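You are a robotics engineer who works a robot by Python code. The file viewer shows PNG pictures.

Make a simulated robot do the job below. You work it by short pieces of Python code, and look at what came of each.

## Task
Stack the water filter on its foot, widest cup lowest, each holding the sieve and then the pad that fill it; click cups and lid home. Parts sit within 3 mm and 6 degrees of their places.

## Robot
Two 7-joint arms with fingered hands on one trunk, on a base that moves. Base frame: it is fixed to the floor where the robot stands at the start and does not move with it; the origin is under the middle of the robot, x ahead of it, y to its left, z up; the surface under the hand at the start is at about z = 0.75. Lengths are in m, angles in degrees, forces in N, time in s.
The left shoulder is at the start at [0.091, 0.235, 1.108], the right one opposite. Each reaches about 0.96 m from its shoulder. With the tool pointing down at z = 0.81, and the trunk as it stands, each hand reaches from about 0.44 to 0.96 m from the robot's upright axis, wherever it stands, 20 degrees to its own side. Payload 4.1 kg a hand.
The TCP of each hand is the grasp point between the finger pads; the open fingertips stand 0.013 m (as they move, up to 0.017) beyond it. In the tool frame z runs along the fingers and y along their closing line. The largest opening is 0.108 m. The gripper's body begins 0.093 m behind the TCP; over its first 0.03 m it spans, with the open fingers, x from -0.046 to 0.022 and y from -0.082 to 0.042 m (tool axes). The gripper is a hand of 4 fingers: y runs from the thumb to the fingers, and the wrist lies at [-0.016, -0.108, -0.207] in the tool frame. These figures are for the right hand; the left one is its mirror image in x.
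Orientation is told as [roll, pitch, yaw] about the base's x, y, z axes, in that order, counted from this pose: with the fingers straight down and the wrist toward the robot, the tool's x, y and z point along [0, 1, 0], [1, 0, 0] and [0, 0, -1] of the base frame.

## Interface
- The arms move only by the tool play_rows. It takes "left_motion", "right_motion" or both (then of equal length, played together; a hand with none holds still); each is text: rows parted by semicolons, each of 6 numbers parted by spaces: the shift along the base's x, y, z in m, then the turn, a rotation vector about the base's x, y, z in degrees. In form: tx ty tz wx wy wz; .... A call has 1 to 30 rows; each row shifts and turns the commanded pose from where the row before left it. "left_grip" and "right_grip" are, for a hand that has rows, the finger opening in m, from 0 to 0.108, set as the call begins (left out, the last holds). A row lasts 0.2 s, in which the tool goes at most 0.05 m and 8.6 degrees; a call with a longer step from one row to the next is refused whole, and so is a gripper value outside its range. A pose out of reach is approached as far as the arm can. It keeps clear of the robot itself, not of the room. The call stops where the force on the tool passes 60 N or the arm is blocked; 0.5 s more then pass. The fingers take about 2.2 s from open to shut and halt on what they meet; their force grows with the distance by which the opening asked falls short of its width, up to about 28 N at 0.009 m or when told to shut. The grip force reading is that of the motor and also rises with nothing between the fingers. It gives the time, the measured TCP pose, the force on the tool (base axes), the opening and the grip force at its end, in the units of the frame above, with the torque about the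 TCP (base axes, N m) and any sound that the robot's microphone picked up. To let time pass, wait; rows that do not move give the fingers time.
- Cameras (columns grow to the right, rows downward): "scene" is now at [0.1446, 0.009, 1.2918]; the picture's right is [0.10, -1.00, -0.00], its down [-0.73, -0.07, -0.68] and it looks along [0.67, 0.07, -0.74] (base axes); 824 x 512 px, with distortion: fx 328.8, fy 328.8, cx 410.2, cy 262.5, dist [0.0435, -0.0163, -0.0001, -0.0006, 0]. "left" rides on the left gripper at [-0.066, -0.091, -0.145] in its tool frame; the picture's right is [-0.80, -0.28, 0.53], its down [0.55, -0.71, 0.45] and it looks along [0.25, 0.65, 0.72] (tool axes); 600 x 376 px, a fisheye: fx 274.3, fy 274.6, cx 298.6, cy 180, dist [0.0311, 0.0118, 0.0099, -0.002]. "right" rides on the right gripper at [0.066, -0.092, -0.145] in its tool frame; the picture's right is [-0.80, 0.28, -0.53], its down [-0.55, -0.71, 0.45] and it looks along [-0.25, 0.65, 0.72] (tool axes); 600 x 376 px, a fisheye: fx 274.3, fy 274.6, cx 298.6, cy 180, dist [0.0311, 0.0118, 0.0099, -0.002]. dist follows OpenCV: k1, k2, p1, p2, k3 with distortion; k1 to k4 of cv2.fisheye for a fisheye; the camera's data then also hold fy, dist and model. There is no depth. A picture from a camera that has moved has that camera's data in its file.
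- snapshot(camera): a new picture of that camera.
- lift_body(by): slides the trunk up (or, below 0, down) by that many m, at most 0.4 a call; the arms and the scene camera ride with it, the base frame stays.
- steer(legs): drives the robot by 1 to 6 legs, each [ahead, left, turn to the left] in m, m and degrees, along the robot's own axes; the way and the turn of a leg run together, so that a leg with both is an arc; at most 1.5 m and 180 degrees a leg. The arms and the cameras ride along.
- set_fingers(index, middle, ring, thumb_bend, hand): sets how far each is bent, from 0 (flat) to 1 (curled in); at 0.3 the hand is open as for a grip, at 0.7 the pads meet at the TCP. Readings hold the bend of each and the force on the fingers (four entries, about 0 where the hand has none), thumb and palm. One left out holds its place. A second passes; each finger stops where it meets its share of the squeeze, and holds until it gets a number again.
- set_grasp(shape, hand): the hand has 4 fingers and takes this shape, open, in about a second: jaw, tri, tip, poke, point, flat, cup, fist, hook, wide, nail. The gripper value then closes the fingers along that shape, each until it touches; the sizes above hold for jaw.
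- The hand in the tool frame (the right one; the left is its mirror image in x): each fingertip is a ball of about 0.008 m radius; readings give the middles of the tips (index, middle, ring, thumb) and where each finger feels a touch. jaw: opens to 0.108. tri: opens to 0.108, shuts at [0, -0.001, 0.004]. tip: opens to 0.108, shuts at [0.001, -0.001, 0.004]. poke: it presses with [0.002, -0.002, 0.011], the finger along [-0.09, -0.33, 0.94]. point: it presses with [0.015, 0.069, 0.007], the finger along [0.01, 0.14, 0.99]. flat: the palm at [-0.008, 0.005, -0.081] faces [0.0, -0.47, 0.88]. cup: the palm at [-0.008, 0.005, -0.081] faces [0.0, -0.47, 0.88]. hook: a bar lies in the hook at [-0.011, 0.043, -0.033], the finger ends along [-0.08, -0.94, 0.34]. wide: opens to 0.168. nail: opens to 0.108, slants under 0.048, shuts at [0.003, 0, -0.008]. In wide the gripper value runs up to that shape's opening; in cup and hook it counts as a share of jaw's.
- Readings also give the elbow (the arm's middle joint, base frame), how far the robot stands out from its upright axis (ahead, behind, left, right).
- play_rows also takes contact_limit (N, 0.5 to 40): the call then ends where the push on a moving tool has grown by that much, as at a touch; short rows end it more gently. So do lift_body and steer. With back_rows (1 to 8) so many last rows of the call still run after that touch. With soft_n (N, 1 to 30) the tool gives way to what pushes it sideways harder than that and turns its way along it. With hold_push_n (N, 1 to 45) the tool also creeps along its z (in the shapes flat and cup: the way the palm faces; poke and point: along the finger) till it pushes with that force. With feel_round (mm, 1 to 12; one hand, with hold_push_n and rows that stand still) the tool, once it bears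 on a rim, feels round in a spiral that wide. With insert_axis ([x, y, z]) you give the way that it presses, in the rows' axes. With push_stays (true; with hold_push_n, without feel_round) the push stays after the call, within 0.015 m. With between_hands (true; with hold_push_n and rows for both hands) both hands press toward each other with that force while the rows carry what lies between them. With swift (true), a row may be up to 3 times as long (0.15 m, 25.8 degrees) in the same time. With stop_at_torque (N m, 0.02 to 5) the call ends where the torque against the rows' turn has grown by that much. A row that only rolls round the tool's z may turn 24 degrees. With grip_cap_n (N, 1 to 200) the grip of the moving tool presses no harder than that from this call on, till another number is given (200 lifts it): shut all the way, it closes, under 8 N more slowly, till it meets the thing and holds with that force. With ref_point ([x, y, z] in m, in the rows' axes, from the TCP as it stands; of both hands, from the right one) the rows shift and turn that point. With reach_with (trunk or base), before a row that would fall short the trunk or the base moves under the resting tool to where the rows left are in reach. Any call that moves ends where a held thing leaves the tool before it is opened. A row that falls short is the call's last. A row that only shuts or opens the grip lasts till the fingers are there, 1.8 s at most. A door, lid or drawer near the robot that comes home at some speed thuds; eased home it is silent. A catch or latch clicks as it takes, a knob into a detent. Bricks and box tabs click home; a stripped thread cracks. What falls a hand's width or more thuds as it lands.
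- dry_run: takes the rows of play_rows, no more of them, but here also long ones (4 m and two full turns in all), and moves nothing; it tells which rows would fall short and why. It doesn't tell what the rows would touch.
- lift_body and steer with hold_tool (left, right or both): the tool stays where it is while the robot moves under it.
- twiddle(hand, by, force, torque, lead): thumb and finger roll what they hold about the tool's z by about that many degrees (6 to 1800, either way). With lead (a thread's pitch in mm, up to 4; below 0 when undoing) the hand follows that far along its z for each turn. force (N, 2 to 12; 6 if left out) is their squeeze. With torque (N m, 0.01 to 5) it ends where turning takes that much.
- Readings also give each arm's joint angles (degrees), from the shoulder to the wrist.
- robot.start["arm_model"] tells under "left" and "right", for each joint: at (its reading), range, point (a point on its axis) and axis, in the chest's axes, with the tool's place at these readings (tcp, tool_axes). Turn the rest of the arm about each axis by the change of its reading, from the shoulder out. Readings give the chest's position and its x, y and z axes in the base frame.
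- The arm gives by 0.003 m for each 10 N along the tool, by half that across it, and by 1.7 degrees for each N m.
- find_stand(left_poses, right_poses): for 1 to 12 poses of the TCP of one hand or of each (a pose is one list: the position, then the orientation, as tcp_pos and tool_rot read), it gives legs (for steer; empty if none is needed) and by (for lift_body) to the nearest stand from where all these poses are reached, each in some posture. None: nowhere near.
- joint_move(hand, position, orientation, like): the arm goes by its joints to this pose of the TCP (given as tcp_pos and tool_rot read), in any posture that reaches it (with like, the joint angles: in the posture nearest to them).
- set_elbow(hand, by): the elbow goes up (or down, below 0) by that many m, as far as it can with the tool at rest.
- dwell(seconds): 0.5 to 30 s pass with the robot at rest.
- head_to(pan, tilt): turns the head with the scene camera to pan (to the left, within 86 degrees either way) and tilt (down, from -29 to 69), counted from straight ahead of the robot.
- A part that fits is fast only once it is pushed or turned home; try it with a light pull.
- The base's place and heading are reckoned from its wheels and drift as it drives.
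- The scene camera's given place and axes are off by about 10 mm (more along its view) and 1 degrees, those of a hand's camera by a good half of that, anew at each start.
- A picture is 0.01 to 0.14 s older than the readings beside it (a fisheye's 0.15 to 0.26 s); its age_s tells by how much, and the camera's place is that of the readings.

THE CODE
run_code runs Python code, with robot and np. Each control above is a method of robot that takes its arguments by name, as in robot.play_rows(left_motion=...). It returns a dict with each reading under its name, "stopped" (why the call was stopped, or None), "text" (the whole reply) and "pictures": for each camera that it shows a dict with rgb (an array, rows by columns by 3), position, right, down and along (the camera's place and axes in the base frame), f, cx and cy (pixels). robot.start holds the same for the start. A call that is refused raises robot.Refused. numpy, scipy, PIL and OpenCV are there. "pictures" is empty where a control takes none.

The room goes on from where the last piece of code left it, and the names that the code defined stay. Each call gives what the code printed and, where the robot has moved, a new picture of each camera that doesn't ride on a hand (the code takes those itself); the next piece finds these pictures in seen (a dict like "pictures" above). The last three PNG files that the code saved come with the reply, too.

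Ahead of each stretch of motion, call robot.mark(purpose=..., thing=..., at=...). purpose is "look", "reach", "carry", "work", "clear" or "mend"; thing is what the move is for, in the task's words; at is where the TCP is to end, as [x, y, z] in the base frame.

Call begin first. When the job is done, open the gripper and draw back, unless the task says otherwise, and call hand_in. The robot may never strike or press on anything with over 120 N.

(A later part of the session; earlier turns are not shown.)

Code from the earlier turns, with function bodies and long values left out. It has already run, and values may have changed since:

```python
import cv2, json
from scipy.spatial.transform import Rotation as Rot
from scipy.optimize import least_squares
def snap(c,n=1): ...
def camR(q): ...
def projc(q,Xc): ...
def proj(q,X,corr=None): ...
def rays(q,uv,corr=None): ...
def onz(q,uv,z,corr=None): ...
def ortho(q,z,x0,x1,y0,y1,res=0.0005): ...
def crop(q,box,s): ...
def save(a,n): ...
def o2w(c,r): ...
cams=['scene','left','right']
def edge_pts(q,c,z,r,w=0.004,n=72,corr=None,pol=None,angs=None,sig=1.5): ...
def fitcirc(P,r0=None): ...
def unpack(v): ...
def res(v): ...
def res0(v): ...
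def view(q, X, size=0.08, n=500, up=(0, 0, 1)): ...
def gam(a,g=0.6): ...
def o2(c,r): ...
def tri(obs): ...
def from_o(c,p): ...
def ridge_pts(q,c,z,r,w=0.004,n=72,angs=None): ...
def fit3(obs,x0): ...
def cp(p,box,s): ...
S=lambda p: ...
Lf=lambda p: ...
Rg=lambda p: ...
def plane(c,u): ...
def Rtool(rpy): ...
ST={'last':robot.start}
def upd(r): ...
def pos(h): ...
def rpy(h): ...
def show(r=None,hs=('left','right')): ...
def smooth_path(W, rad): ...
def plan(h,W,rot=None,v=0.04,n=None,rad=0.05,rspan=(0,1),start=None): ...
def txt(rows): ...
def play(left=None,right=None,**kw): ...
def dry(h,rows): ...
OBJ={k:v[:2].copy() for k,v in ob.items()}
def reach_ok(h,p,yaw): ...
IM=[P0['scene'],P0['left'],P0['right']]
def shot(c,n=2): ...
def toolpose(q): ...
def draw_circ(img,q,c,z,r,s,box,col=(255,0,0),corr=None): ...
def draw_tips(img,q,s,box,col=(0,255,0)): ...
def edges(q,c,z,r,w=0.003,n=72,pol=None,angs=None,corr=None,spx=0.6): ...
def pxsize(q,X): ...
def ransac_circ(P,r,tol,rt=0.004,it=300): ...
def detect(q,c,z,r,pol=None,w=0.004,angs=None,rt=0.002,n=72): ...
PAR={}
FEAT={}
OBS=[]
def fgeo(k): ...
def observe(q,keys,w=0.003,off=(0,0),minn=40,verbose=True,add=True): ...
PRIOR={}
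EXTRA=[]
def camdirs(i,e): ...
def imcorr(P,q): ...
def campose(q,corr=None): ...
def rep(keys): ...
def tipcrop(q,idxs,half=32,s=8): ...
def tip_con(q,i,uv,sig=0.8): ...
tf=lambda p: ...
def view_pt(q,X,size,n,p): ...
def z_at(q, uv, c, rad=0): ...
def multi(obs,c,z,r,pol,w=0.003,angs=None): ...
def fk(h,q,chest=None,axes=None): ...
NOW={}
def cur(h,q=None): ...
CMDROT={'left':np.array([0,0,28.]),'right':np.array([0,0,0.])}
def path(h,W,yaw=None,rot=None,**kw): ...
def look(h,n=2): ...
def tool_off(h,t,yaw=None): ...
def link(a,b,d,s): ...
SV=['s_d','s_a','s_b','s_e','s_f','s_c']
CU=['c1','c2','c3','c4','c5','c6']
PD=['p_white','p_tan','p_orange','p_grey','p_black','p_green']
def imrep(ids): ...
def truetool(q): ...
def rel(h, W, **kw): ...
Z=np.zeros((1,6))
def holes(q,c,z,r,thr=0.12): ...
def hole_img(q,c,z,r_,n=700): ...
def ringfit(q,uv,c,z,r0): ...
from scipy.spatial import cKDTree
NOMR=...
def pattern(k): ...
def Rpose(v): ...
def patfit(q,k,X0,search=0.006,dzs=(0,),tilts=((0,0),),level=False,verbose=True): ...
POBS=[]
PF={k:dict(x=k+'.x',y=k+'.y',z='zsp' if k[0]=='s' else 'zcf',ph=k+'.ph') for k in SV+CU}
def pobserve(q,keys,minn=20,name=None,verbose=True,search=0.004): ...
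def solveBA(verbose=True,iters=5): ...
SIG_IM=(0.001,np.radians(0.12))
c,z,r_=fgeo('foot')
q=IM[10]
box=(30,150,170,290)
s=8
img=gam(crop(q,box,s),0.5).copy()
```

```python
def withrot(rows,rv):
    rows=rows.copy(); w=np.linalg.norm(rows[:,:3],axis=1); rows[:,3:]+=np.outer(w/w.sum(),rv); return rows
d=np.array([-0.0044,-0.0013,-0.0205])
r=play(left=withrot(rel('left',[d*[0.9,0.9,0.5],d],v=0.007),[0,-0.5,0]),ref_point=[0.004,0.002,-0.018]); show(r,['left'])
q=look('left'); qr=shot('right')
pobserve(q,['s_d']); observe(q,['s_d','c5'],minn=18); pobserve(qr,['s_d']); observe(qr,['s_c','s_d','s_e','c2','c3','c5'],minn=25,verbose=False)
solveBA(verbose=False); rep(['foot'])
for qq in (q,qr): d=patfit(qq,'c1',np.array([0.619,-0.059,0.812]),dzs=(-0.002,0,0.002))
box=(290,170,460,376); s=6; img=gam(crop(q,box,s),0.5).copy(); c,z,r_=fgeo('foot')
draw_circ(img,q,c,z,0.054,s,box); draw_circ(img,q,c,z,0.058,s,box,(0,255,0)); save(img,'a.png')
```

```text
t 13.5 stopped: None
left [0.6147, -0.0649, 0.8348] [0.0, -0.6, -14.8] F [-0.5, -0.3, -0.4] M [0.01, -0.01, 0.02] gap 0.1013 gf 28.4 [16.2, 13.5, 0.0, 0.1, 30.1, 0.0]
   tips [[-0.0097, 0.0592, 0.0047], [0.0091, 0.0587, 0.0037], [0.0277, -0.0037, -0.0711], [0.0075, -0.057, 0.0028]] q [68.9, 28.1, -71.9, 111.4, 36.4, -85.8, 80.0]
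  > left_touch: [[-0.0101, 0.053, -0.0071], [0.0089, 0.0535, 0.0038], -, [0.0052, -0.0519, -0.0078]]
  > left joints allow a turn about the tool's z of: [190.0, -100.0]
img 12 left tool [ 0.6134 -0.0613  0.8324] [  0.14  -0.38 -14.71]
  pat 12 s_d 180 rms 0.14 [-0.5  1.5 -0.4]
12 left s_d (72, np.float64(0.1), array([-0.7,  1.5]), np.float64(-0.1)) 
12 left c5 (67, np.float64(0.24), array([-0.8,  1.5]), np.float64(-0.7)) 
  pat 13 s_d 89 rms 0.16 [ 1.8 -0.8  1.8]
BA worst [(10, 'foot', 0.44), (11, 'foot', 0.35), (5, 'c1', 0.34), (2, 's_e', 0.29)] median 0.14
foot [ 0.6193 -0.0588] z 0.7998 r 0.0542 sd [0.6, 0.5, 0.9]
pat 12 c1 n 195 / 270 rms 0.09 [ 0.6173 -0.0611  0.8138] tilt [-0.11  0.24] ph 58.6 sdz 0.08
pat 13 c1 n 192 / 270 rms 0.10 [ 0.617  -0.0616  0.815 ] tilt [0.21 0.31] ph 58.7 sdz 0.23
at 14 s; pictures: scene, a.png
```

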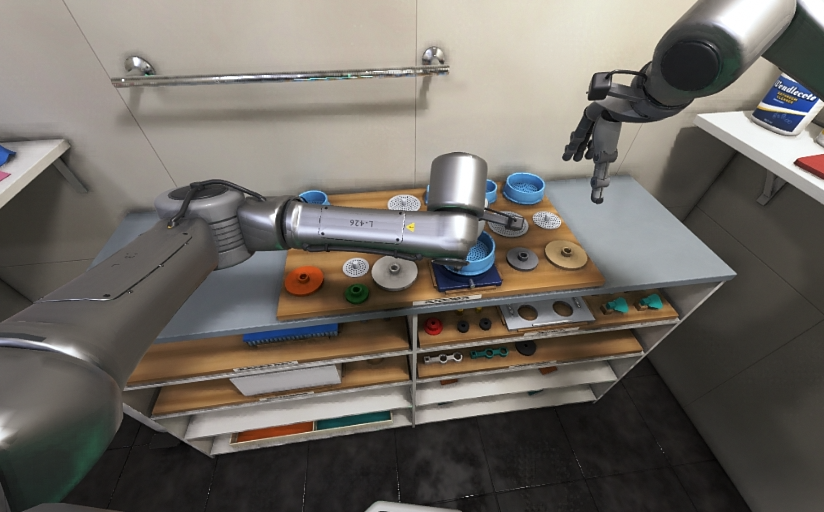

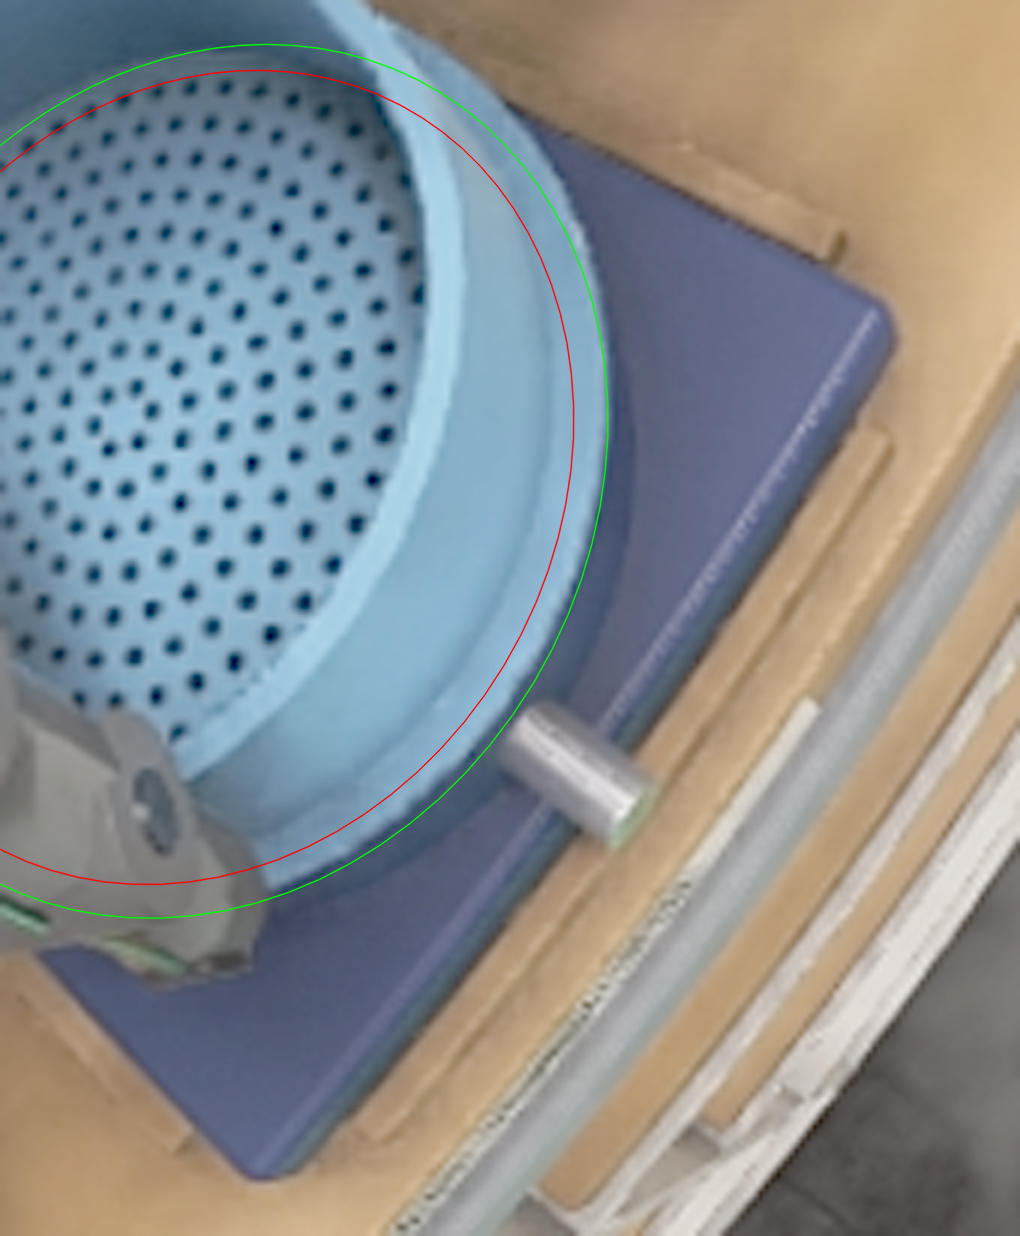

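```python
r=play(left=[[0.0011,0.0013,-0.0015,0,0,0],[0.0010,0.0012,-0.002,0,0,0]],contact_limit=4); show(r,['left'])
def check_c1():
    q=look('left'); qr=shot('right')
    pobserve(q,['s_d'],verbose=False); observe(q,['s_d','c5'],minn=18,verbose=False); pobserve(qr,['s_d'],verbose=False); observe(qr,['s_c','s_d','s_e','c2','c3','c5'],minn=25,verbose=False)
    solveBA(verbose=False); rep(['foot'])
    for qq in (q,qr): d=patfit(qq,'c1',np.array([0.619,-0.059,NOW['left'][0][2]-0.0185]),dzs=(-0.002,0,0.002))
    return q,qr
q,qr=check_c1()
```

```text
t 14.4 stopped: None
left [0.6166, -0.0608, 0.8309] [0.0, -0.5, -14.8] F [0.7, -0.7, -0.9] M [0.03, -0.01, -0.02] gap 0.1011 gf 28.4 [15.5, 14.4, 0.0, 0.0, 30.1, 0.0]
   tips [[-0.0093, 0.061, 0.0041], [0.0091, 0.0587, 0.0037], [0.0277, -0.0037, -0.0711], [0.0075, -0.057, 0.0028]] q [68.6, 28.4, -72.0, 111.2, 36.1, -85.3, 79.6]
  > left_touch: [[-0.0098, 0.0527, -0.0067], [0.0087, 0.0541, 0.0044], -, [0.005, -0.0499, -0.0081]]
  > left joints allow a turn about the tool's z of: [210.0, -100.0]
img 14 left tool [ 0.6144 -0.0597  0.8297] [  0.06  -0.4  -14.71]
BA worst [(10, 'foot', 0.45), (11, 'foot', 0.35), (5, 'c1', 0.35), (2, 's_e', 0.27)] median 0.14
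foot [ 0.6192 -0.0588] z 0.7999 r 0.0542 sd [0.6, 0.5, 0.9]
pat 14 c1 n 195 / 270 rms 0.09 [ 0.6191 -0.0582  0.8109] tilt [-0.3   0.32] ph 58.9 sdz 0.08
pat 15 c1 n 195 / 270 rms 0.11 [ 0.6192 -0.0587  0.8122] tilt [0.03 0.42] ph 58.9 sdz 0.24
at 14 s; pictures: scene
```

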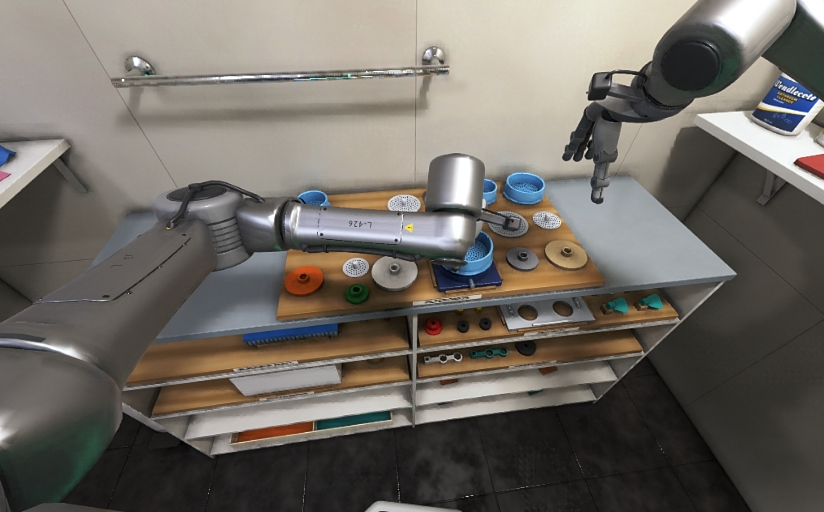

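```python
robot.mark(purpose="work",thing="widest cup",at=[0.615,-0.06,0.819])
r=play(left=[[0,-0.0001,-0.002,0,0,0]]*3+[[0,0,-0.002,0,0,0]]*4,contact_limit=6); show(r,['left'])
q,qr=check_c1()
```

```text
t 16.2 stopped: stopped in row 6 (left hand): the force on the tool changed by as much as was asked; the commanded pose now lies on the row's line, as far along as the tool got
left [0.6164, -0.061, 0.8236] [0.1, -0.7, -14.8] F [-0.9, -0.3, -1.4] M [0.0, -0.06, 0.02] gap 0.101 gf 28.0 [15.5, 14.3, 0.1, 0.0, 29.8, 0.0]
   tips [[-0.0103, 0.0604, 0.004], [0.0091, 0.0587, 0.0037], [0.0277, -0.0037, -0.0711], [0.0075, -0.057, 0.0028]] q [68.3, 28.4, -73.0, 110.8, 35.3, -84.4, 80.2]
  > left_touch: [[-0.0097, 0.0526, -0.0068], [0.0084, 0.0539, 0.0041], -, [0.0052, -0.05, -0.0087]]
  > left joints allow a turn about the tool's z of: [210.0, -100.0]
  > heard: snap
  > stopped in row 6 (left hand): the force on the tool changed by as much as was asked; the commanded pose now lies on the row's line, as far along as the tool got
img 16 left tool [ 0.6148 -0.0598  0.8226] [  0.16  -0.59 -14.74]
BA worst [(10, 'foot', 0.45), (5, 'c1', 0.35), (11, 'foot', 0.35), (2, 's_e', 0.27)] median 0.14
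foot [ 0.6192 -0.0588] z 0.8000 r 0.0542 sd [0.6, 0.5, 0.8]
pat 16 c1 n 195 / 270 rms 0.08 [ 0.6193 -0.0585  0.804 ] tilt [-0.03 -0.04] ph 58.9 sdz 0.08
pat 17 c1 n 190 / 270 rms 0.10 [ 0.6192 -0.0589  0.8054] tilt [ 0.28 -0.05] ph 58.9 sdz 0.25
at 16 s; pictures: scene
```

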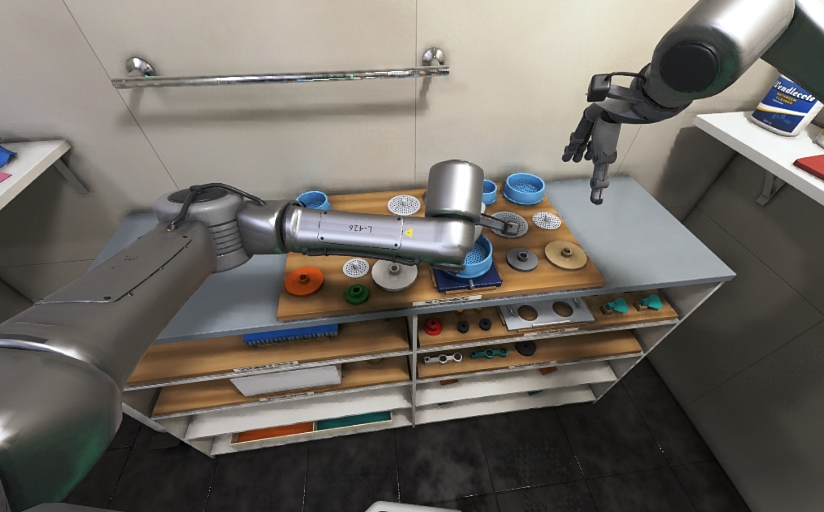

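```python
r=play(left=[[0,0,-0.0015,0,0,0]]*5,contact_limit=15); show(r,['left'])
q,qr=check_c1()
```

```text
t 17.7 stopped: None
left [0.6171, -0.0615, 0.8238] [0.2, -0.9, -14.7] F [-1.6, 3.4, 11.8] M [0.06, -0.06, 0.06] gap 0.101 gf 28.2 [15.5, 14.0, 0.0, 0.0, 31.6, 0.1]
   tips [[-0.0103, 0.0604, 0.004], [0.0085, 0.0583, 0.0046], [0.0277, -0.0037, -0.0711], [0.0075, -0.057, 0.0028]] q [68.1, 28.2, -73.1, 110.5, 34.9, -84.3, 80.1]
  > left_touch: [[-0.0099, 0.0535, -0.0085], [0.0082, 0.0539, 0.0042], -, [0.0053, -0.0508, -0.0083]]
  > left joints allow a turn about the tool's z of: [220.0, -100.0]
img 18 left tool [ 0.616  -0.0594  0.8227] [  0.21  -0.77 -14.69]
BA worst [(10, 'foot', 0.45), (5, 'c1', 0.35), (11, 'foot', 0.35), (19, 's_e', 0.28)] median 0.14
foot [ 0.6193 -0.0588] z 0.8001 r 0.0542 sd [0.6, 0.5, 0.8]
pat 18 c1 n 194 / 270 rms 0.08 [ 0.6193 -0.0581  0.8044] tilt [-0.01  0.01] ph 58.7 sdz 0.08
pat 19 c1 n 183 / 270 rms 0.09 [ 0.6193 -0.0585  0.8052] tilt [ 0.27 -0.11] ph 58.7 sdz 0.25
at 18 s; pictures: scene
```

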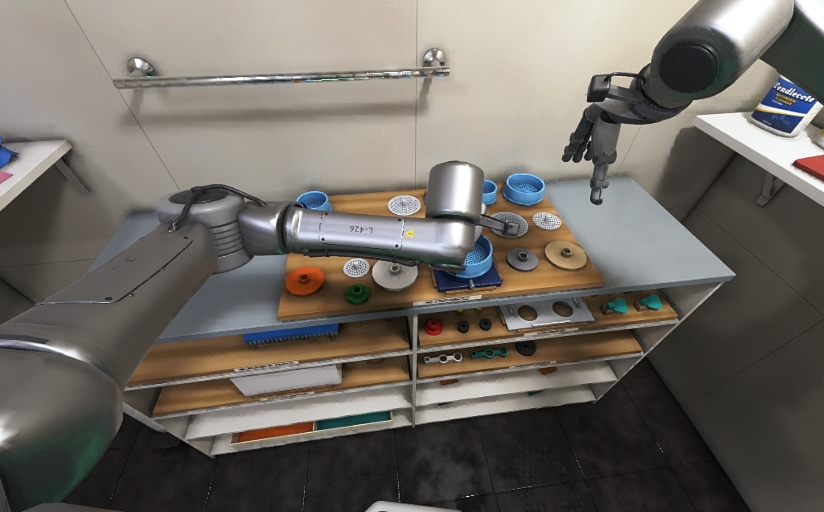

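```python
r=play(left=[[0,0,0.003,0,0,0]]*3+[[0]*6]*2); show(r,['left'])
q,qr=check_c1()
```

```text
t 19.2 stopped: None
left [0.616, -0.0623, 0.8244] [0.2, -0.6, -14.7] F [0.5, 0.1, -4.6] M [0.01, -0.09, 0.01] gap 0.1019 gf 27.6 [15.6, 14.4, 0.1, 0.1, 29.4, 0.0]
   tips [[-0.0103, 0.0604, 0.004], [0.0085, 0.0583, 0.0046], [0.0277, -0.0037, -0.0711], [0.0075, -0.057, 0.0028]] q [68.2, 28.3, -72.9, 111.1, 35.2, -84.7, 80.2]
  > left_mean force: [0.09, -0.02, -4.28]
  > left_touch: [[-0.0106, 0.0527, -0.0067], [0.0081, 0.0544, 0.0053], -, [0.0043, -0.0492, -0.0084]]
  > right_mean force: [-0.08, -0.12, 0.18]
  > left joints allow a turn about the tool's z of: [210.0, -100.0]
img 20 left tool [ 0.6145 -0.0598  0.822 ] [  0.15  -0.32 -14.84]
BA worst [(10, 'foot', 0.45), (5, 'c1', 0.36), (11, 'foot', 0.35), (5, 'c3', 0.27)] median 0.14
foot [ 0.6192 -0.0588] z 0.7999 r 0.0542 sd [0.6, 0.5, 0.8]
pat 20 c1 n 197 / 270 rms 0.08 [ 0.6187 -0.0588  0.8043] tilt [0.   0.21] ph 58.6 sdz 0.08
pat 21 c1 n 189 / 270 rms 0.10 [ 0.6185 -0.0592  0.805 ] tilt [0.29 0.03] ph 58.6 sdz 0.24
at 19 s; pictures: scene
```

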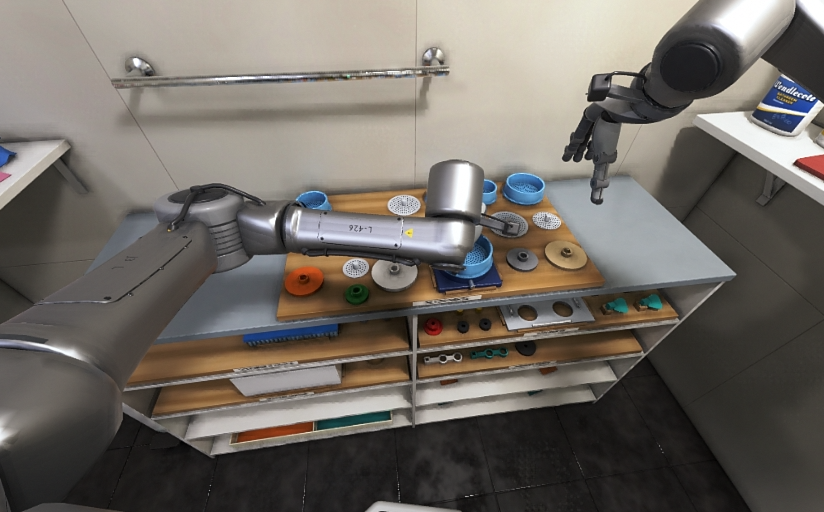

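```python
robot.mark(purpose="clear",thing="widest cup",at=[0.586,0.085,0.85])
r=play(left=[[0,0,-0.002,0,0,0],[0]*6],left_grip=0.108); show(r,['left'])
cur('left'); p=NOW['left'][0]
r=play(left=rel('left',[[0,0,0.04]],v=0.015)); show(r,['left'])
cur('left'); cur('right')
robot.mark(purpose="reach",thing="widest sieve",at=[0.769,-0.169,0.787])
upd(robot.set_grasp(shape='tri',hand='right'))
CMDROT['left']=np.array([0,-0.5,-15.])
tl=np.r_[OBJ['p_white'],0.85]; tr=np.r_[fgeo('s_d')[0],0.825]
L_=path('left',[tl+[0.01,-0.05,0.03],tl],yaw=-25,v=0.035); R_=path('right',[tr+[-0.01,-0.005,0.07],tr],yaw=8,v=0.035)
print(len(L_),len(R_))
r=play(left=L_,right=R_,left_grip=0.04,right_grip=0.032); show(r)
ql=look('left'); qr=look('right')
save(crop(ql,(150,60,600,376),3),'a.png'); save(crop(qr,(0,60,450,376),3),'b.png')
```

```text
t 20.1 stopped: None
left [0.6163, -0.0624, 0.8242] [0.2, -0.4, -14.8] F [0.7, -0.3, 0.4] M [0.0, 0.0, 0.0] gap 0.1036 gf 0.1 [1.0, 0.5, 0.0, 0.1, 0.9, 0.1]
   tips [[-0.0112, 0.0624, 0.0024], [0.009, 0.0609, 0.0043], [0.0277, -0.0037, -0.0711], [0.0074, -0.0604, 0.0017]] q [68.2, 28.3, -72.8, 110.8, 35.3, -84.6, 80.0]
  > left_touch: [[-0.0101, 0.0533, -0.0063], [0.008, 0.054, 0.0044], -, [0.0062, -0.0514, -0.0083]]
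  > left joints allow a turn about the tool's z of: [210.0, -100.0]
t 21.4 stopped: None
left [0.6168, -0.0626, 0.8648] [0.2, -0.4, -14.8] F [-0.4, 0.3, 0.5] M [0.01, 0.01, -0.03] gap 0.1058 gf 0.0 [0.0, 0.0, 0.0, 0.1, 0.0, 0.1]
   tips [[-0.0095, 0.0573, 0.0046], [0.009, 0.0609, 0.0043], [0.027, -0.007, -0.0625], [0.0067, -0.0607, 0.0024]] q [71.1, 28.8, -69.6, 112.4, 39.5, -87.7, 79.2]
  > left joints allow a turn about the tool's z of: [190.0, -80.0]
7 10
t 25.6 stopped: None
left [0.5876, 0.0865, 0.8506] [0.1, 0.0, -25.0] F [0.0, 0.5, -0.7] M [0.02, 0.0, 0.0] gap 0.0388 gf 0.2 [0.0, 0.1, 0.0, 0.1, 0.0, 0.0]
   tips [[-0.0089, 0.0269, 0.0036], [0.0092, 0.0277, 0.0038], [0.027, -0.0068, -0.0603], [0.0019, -0.0279, 0.0036]] q [61.0, 52.4, -65.7, 128.7, 42.9, -75.1, 65.0]
right [0.7698, -0.1681, 0.8284] [0.0, 0.0, 8.0] F [0.0, 0.1, -0.1] M [0.04, 0.0, 0.0] gap 0.0309 gf 0.0 [0.0, 0.0, 0.0, 0.1, 0.1, 0.0]
   tips [[0.0089, 0.0229, 0.0041], [-0.0096, 0.0239, 0.0042], [-0.0268, -0.007, -0.0604], [-0.0024, -0.0245, 0.0042]] q [63.1, 44.0, -47.4, 74.7, -126.6, 66.9, -149.0]
  > left joints allow a turn about the tool's z of: [230.0, -100.0]
  > right joints allow a turn about the tool's z of: [110.0, -10.0]
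img 22 left tool [0.5856 0.0869 0.8475] [  0.22   0.19 -24.85]
img 23 right tool [ 0.7695 -0.1681  0.8281] [ 0.02 -0.05  7.9 ]
at 26 s; pictures: scene, a.png, b.png
```

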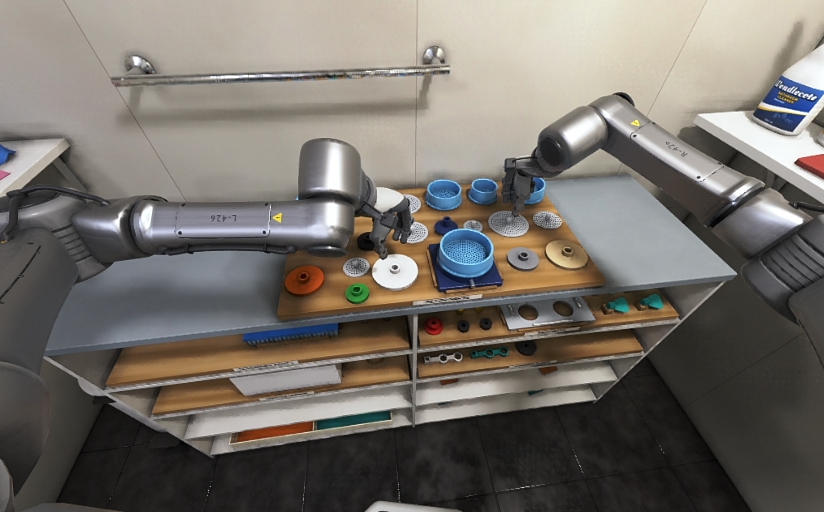

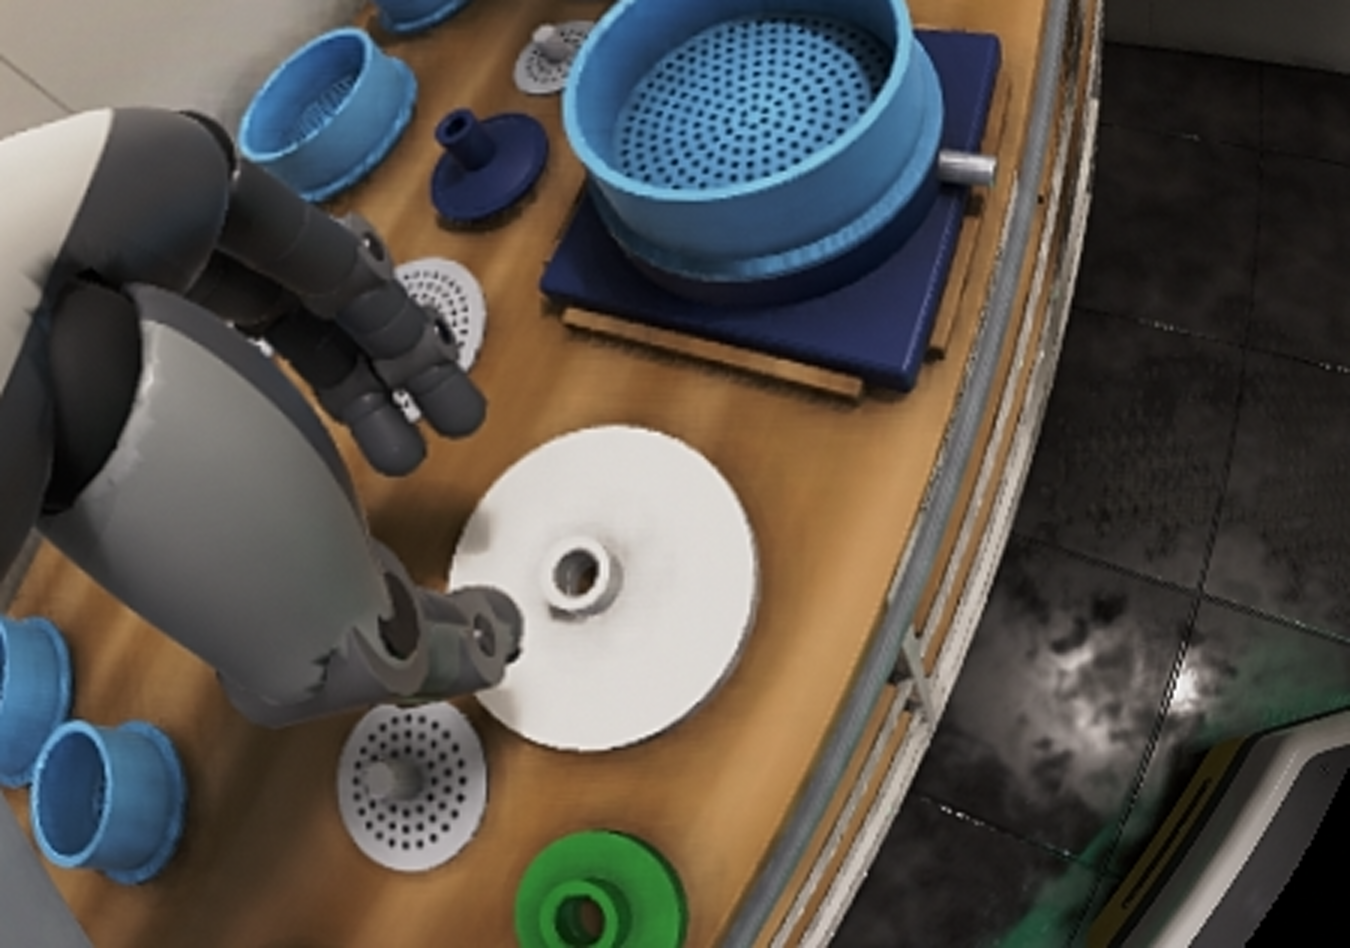

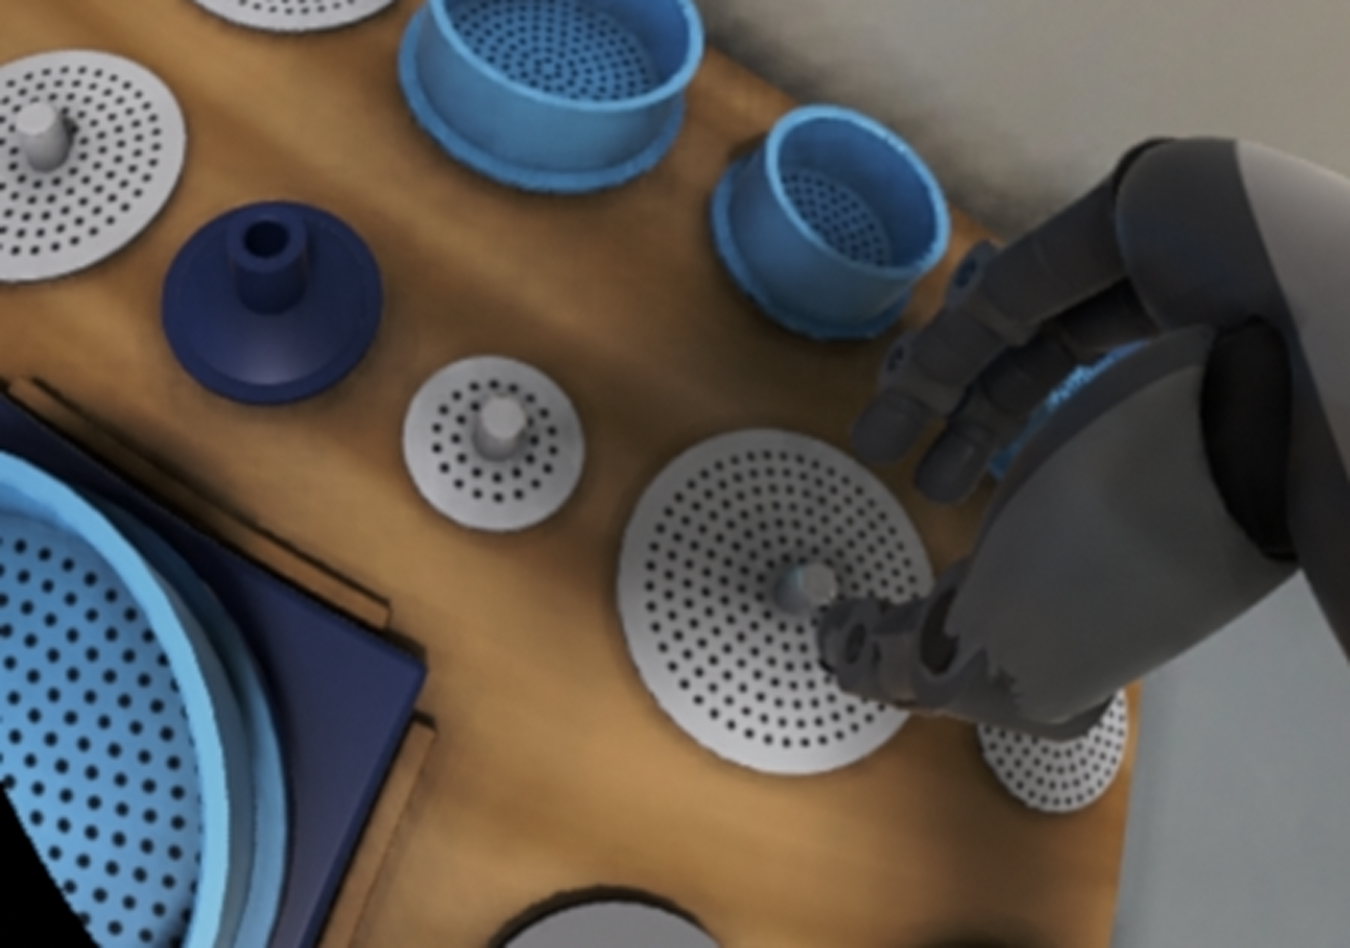

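```python
def newpat(name,kind,X):
    PF[name]=dict(x=name+'.x',y=name+'.y',z=name+'.z',ph=name+'.ph',kind=kind); PAR.update({name+'.x':X[0],name+'.y':X[1],name+'.z':X[2]})
def pX(k): f=PF[k]; return np.array([PAR[f[a]] for a in 'xyz'])
newpat('T1','c1',(0.619,-0.0588,0.8043))
FEAT['T1']=dict(x='T1.x',y='T1.y',z='T1.zr',r='c1.r',pol=[1,1,0.5],t='c'); PAR['T1.zr']=0.8317
pobserve(ql,['T1','s_f','s_b']); pobserve(qr,['T1','s_d','s_c','s_b','s_e','c3','c5'],minn=15)
observe(ql,['s_f','c6','c3','T1'],minn=30); observe(qr,['s_d','s_c','c5','s_b'],minn=30)
qs=shot('scene'); observe(qs,['T1','s_f','c3','c5','s_e','s_c'])
solveBA(); imrep([22,23]); print(pX('T1'),PAR['T1.zr'],PAR['zsp'],PAR['zcf'],PAR['zc'])
def in_tool(q,X): R,p=truetool(q); return R.T@(np.array(X)-p)
print(in_tool(qr,pX('s_d')))
save(np.hstack([tipcrop(qr,[(0,1,3)],60,6),tipcrop(ql,[(0,1,3)],60,6)]),'a.png')
save(np.hstack([gam(view(qr,(*fgeo('s_b')[0],0.78),0.025,500),1),gam(view(qr,(*fgeo('s_c')[0],0.78),0.025,500),1),gam(view(ql,(*OBJ['p_white'],0.78),0.025,500),1.5)]),'b.png')
```

```text
pat 22 T1 199 rms 0.09 [-0.7 -1.3 -1.6]
  pat 22 s_f 49 rms 0.06 [-0.5 -1.6 -0.7]
  pat 22 s_b 25 rms 0.18 [-1.7 -1.4 -0.1]
  pat 23 T1 72 rms 0.09 [-1.2 -0.9  1.5]
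  pat 23 s_d 174 rms 0.08 [-0.6 -0.7  1.6]
  pat 23 s_c 27 rms 0.06 [-0.6 -0.7  1.6]
  pat 23 s_b 79 rms 0.08 [-0.8 -1.1  2.2]
  pat 23 s_e 27 rms 0.07 [ 0.1 -1.   1.2]
  pat 23 c3 98 rms 0.10 [-0.8 -0.7  1.9]
  pat 23 c5 32 rms 0.12 [-2.6 -0.5  3.3]
22 left s_f (63, np.float64(0.11), array([-1., -2.]), np.float64(-0.1)) 
22 left c6 (72, np.float64(0.13), array([-1.7, -3.1]), np.float64(-0.7)) 
22 left c3 (71, np.float64(0.24), array([-3. , -1.1]), np.float64(-1.1)) 
22 left T1 (70, np.float64(0.17), array([-2. , -0.3]), np.float64(-0.7)) 
23 right s_d (64, np.float64(0.1), array([ 0.2, -1.2]), np.float64(0.5)) 
23 right s_c (72, np.float64(0.06), array([-0. , -0.4]), np.float64(0.3)) 
23 right c5 (72, np.float64(0.15), array([ 1.1, -0.6]), np.float64(-0.3)) 
23 right s_b (43, np.float64(0.04), array([-0.6,  0.9]), np.float64(0.6)) 
24 scene T1 (70, np.float64(0.1), array([-1.2, -0.1]), np.float64(-0.7)) 
24 scene s_f (72, np.float64(0.09), array([-0.1, -0. ]), np.float64(-0.2)) 
24 scene c3 (72, np.float64(0.15), array([-0.3, -0.1]), np.float64(-1.1)) 
24 scene c5 (69, np.float64(0.14), array([0.2, 0.1]), np.float64(-1.1)) 
24 scene s_e (68, np.float64(0.18), array([-0.1,  0.4]), np.float64(0.5)) 
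24 scene s_c (56, np.float64(0.12), array([0.1, 0.2]), np.float64(-0.1)) 
scene [  3.   10.2 -11.7] [ 0.6  -0.11  0.1 ] sd [1.4 1.1 1. ] [0.09 0.1  0.09]
left [-0.9  1.1  2.3] [-0.38 -0.36 -0.42] sd [0.4 0.4 0.7] [0.06 0.06 0.07]
right [ 1.2 -1.9  2.8] [-0.23  0.18 -0.65] sd [0.4 0.5 0.7] [0.08 0.07 0.08]
BA worst [(10, 'foot', 0.47), (5, 'c1', 0.36), (11, 'foot', 0.36), (5, 'c3', 0.29)] median 0.14
im 22 left [-1.2  0.4 -0.7] [ 0.04 -0.06  0.03]
im 23 right [-1.1 -0.2  1.3] [-0.04  0.04  0.02]
[ 0.61840036 -0.05898652  0.80414918] 0.8317802511282937 0.7740382327363454 0.7800394989770512 0.8075488219132541
[-0.00143533 -0.00109812  0.05266842]
(np.int64(240), np.int64(172), np.int64(360), np.int64(292))
(np.int64(240), np.int64(164), np.int64(360), np.int64(284))
at 26 s; pictures: a.png, b.png
```

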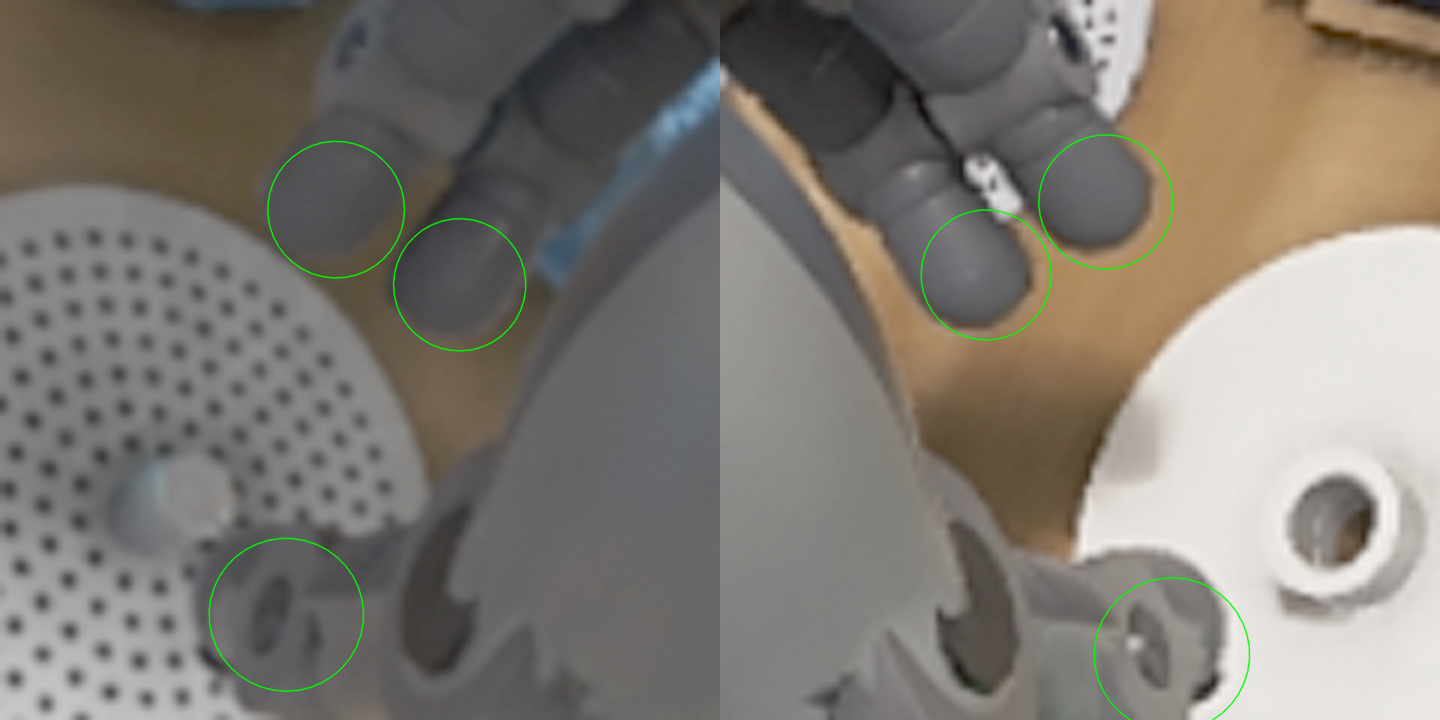

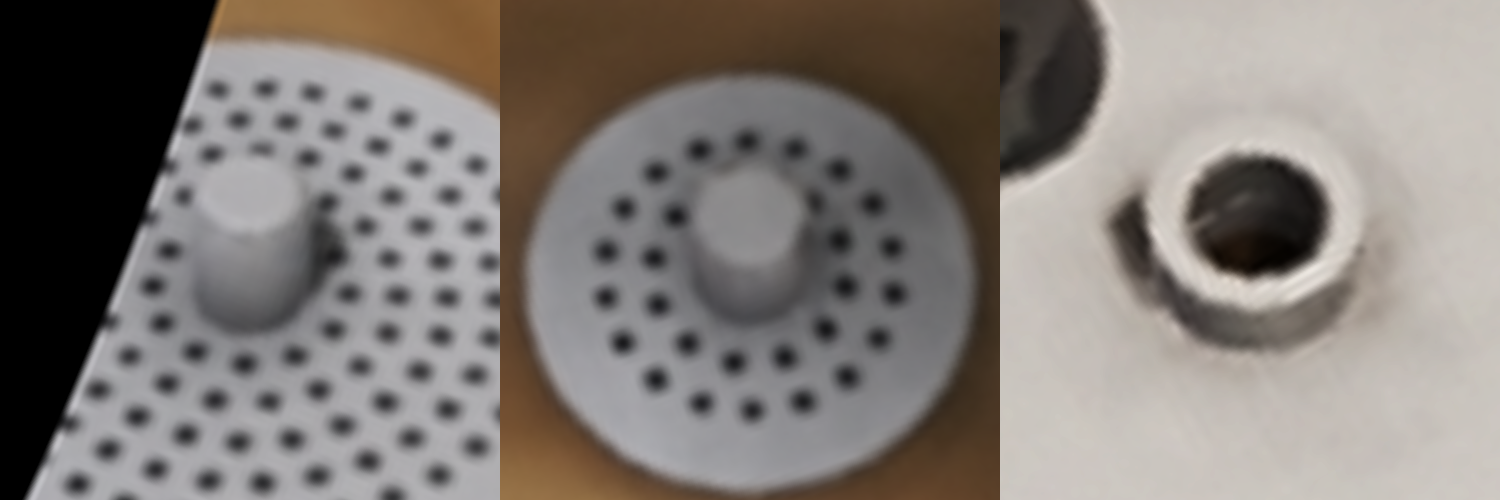

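```python
def draw_tips(img,q,s,box,col=(0,255,0)):
    h=q['cam']; R,p=truetool(q); Rc,tc=campose(q)
    for t in q['st'][h+'_fingertips']:
        X=p+R@np.array(t); a=X-tc; a/=np.linalg.norm(a); u=np.cross(a,[0,0,1]);u/=np.linalg.norm(u); v=np.cross(a,u)
        th=np.linspace(0,2*np.pi,40); uv=proj(q,X+0.007*(np.outer(np.cos(th),u)+np.outer(np.sin(th),v)))
        uv=(uv-np.array(box[:2])+0.5)*s-0.5; cv2.polylines(img,[np.round(uv*8).astype(np.int32)],False,col,1,cv2.LINE_AA,3)
c=fgeo('s_b')[0]; print('pin top',z_at(qr,view_pt(qr,(*c,0.78),0.025,500,(250,192)),c),PAR['zsp'])
print('hub top',z_at(ql,view_pt(ql,(*OBJ['p_white'],0.78),0.025,500,(256,214)),OBJ['p_white']))
def to_grip(q,X,want):
    R,p=truetool(q); return R@(R.T@(np.array(X)-p)-np.array(want))
def descend(h,d,v=0.008,first=0.45,**kw):
    rows=rel(h,[[d[0],d[1],d[2]*first],d],v=v,rad=0.006); return play(**{h:rows},**kw)
d=to_grip(qr,pX('s_d'),(-0.0005,0.001,0.0135)); print(d)
r=descend('right',d,contact_limit=3); show(r,['right'])
qr=look('right'); pobserve(qr,['s_d','s_c','c5','T1'],minn=15); solveBA(verbose=False); print(in_tool(qr,pX('s_d')))
save(tipcrop(qr,[(0,1,3)],80,6),'a.png')
```

```text
pin top 0.788207412572157 0.7740382327363454
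hub top 0.7874886758976515
[-0.00191821 -0.00121455 -0.03916998]
t 27.8 stopped: None
right [0.7667, -0.1687, 0.7893] [0.0, 0.1, 7.9] F [0.4, 0.1, -0.4] M [0.0, 0.01, 0.02] gap 0.0309 gf 0.1 [0.0, 0.1, 0.0, 0.0, 0.0, 0.0]
   tips [[0.0089, 0.0229, 0.0041], [-0.0096, 0.0239, 0.0042], [-0.0268, -0.007, -0.0604], [-0.0024, -0.0245, 0.0042]] q [60.5, 43.1, -48.9, 74.0, -128.4, 63.4, -148.3]
  > right joints allow a turn about the tool's z of: [110.0, -10.0]
img 25 right tool [ 0.7667 -0.168   0.7885] [-0.01  0.09  7.85]
  pat 25 s_d 125 rms 0.11 [ 0.3 -0.  -1.7]
  pat 25 s_c 27 rms 0.07 [ 0.4  0.  -1.8]
  rej 25 c5 13 0.13
  pat 25 T1 37 rms 0.13 [ 0.3 -0.1 -1.4]
BA worst [(10, 'foot', 0.46), (5, 'c1', 0.36), (11, 'foot', 0.36), (5, 'c3', 0.29)] median 0.14
[-0.0014251   0.002571    0.01593008]
(np.int64(218), np.int64(151), np.int64(378), np.int64(311))
at 28 s; pictures: scene, a.png
```

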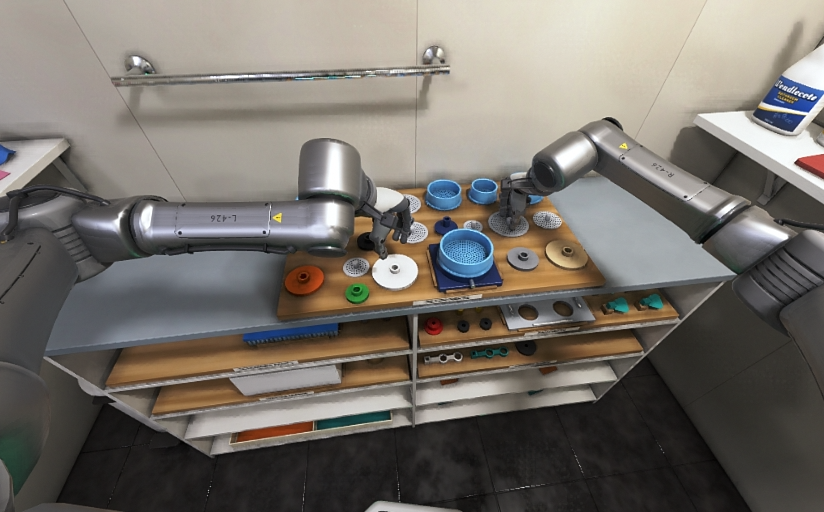

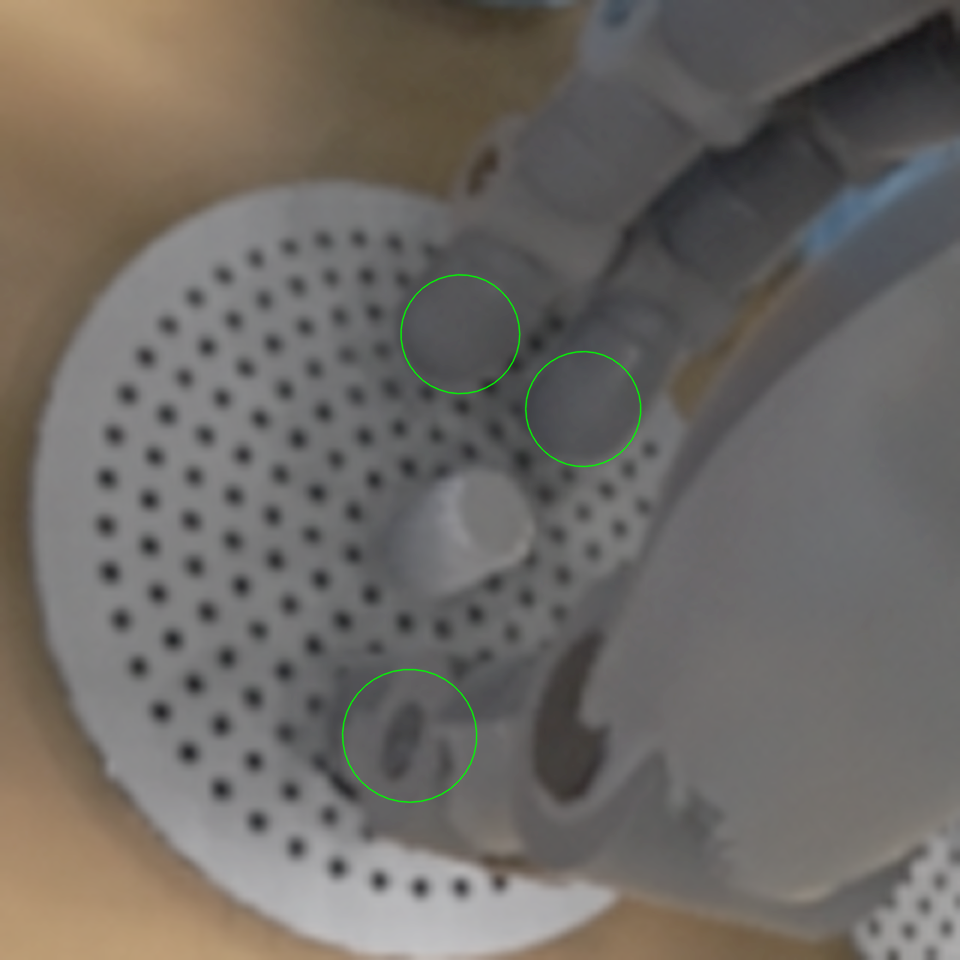

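```python
d=to_grip(qr,pX('s_d'),(-0.0005,0.001,0.0128)); print(d)
r=play(right=[np.r_[d/2,0,0,0]]*2,contact_limit=2.5); show(r,['right'])
r=play(right=Z,right_grip=0.0,grip_cap_n=10); show(r,['right'])
qr=look('right'); pobserve(qr,['s_c','c5','T1'],minn=15); solveBA(verbose=False)
def held(q,k,want=(0,0.001,0.0135),tilts=((0,0),),dzs=(-0.003,0,0.003),search=0.005):
    R,p=truetool(q); d=patfit(q,k,p+R@np.array(want),dzs=dzs,tilts=tilts,search=search)
    if d: print('   in tool',(R.T@(d['v'][:3]-p)*1000).round(1))
    return d
d=held(qr,'s_d')
save(tipcrop(qr,[(0,1,3)],80,6),'a.png')
```

```text
[ 0.00168065 -0.00070432 -0.0031306 ]
t 29.1 stopped: stopped in row 2 (right hand): the force on the tool changed by as much as was asked; the commanded pose now lies on the row's line, as far along as the tool got
right [0.7675, -0.1698, 0.7849] [0.0, 0.1, 7.9] F [-0.7, -0.4, 0.1] M [0.02, -0.01, 0.0] gap 0.0346 gf 0.0 [0.0, 0.0, 0.0, 0.0, 0.0, 0.0]
   tips [[0.0089, 0.0229, 0.0041], [-0.0096, 0.0239, 0.0042], [-0.0268, -0.007, -0.0604], [-0.0019, -0.0241, 0.0037]] q [60.5, 42.9, -49.0, 73.4, -128.3, 63.0, -148.7]
  > right joints allow a turn about the tool's z of: [110.0, -10.0]
  > stopped in row 2 (right hand): the force on the tool changed by as much as was asked; the commanded pose now lies on the row's line, as far along as the tool got
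t 31.4 stopped: None
right [0.7675, -0.1698, 0.7852] [0.0, 0.0, 7.9] F [-0.8, -0.1, 0.1] M [0.0, -0.03, -0.01] gap 0.001 gf 6.4 [5.7, 6.2, 0.1, 0.1, 8.8, 0.1]
   tips [[0.0093, 0.0049, 0.0048], [-0.009, 0.0064, 0.0036], [-0.0268, -0.0069, -0.0653], [-0.0006, -0.0137, 0.0034]] q [60.5, 42.9, -48.9, 73.4, -128.3, 63.0, -148.6]
  > left_mean force: [-0.09, -0.13, 0.01]
  > right_mean force: [-0.14, 0.06, 0.15]
  > right_touch: [[0.005, 0.0023, 0.0055], [-0.005, 0.0031, 0.0057], -, [-0.0012, -0.0074, 0.0029]]
  > right joints allow a turn about the tool's z of: [110.0, -10.0]
img 26 right tool [ 0.7682 -0.1699  0.7861] [-0.02  0.05  7.81]
  pat 26 s_c 27 rms 0.07 [ 0.1 -0.4  0.3]
  pat 26 c5 15 rms 0.12 [-0.2 -0.2  0.3]
  pat 26 T1 25 rms 0.17 [ 0.1 -0.4  0.5]
BA worst [(10, 'foot', 0.47), (5, 'c1', 0.36), (11, 'foot', 0.36), (5, 'c3', 0.29)] median 0.14
pat 26 s_d n 113 / 210 rms 0.09 [ 0.7679 -0.1694  0.7741] tilt [0.06 0.03] ph 41.9 sdz 0.07
   in tool [ 0.2 -0.3 11.7]
(np.int64(215), np.int64(161), np.int64(375), np.int64(321))
at 31 s; pictures: scene, a.png
```

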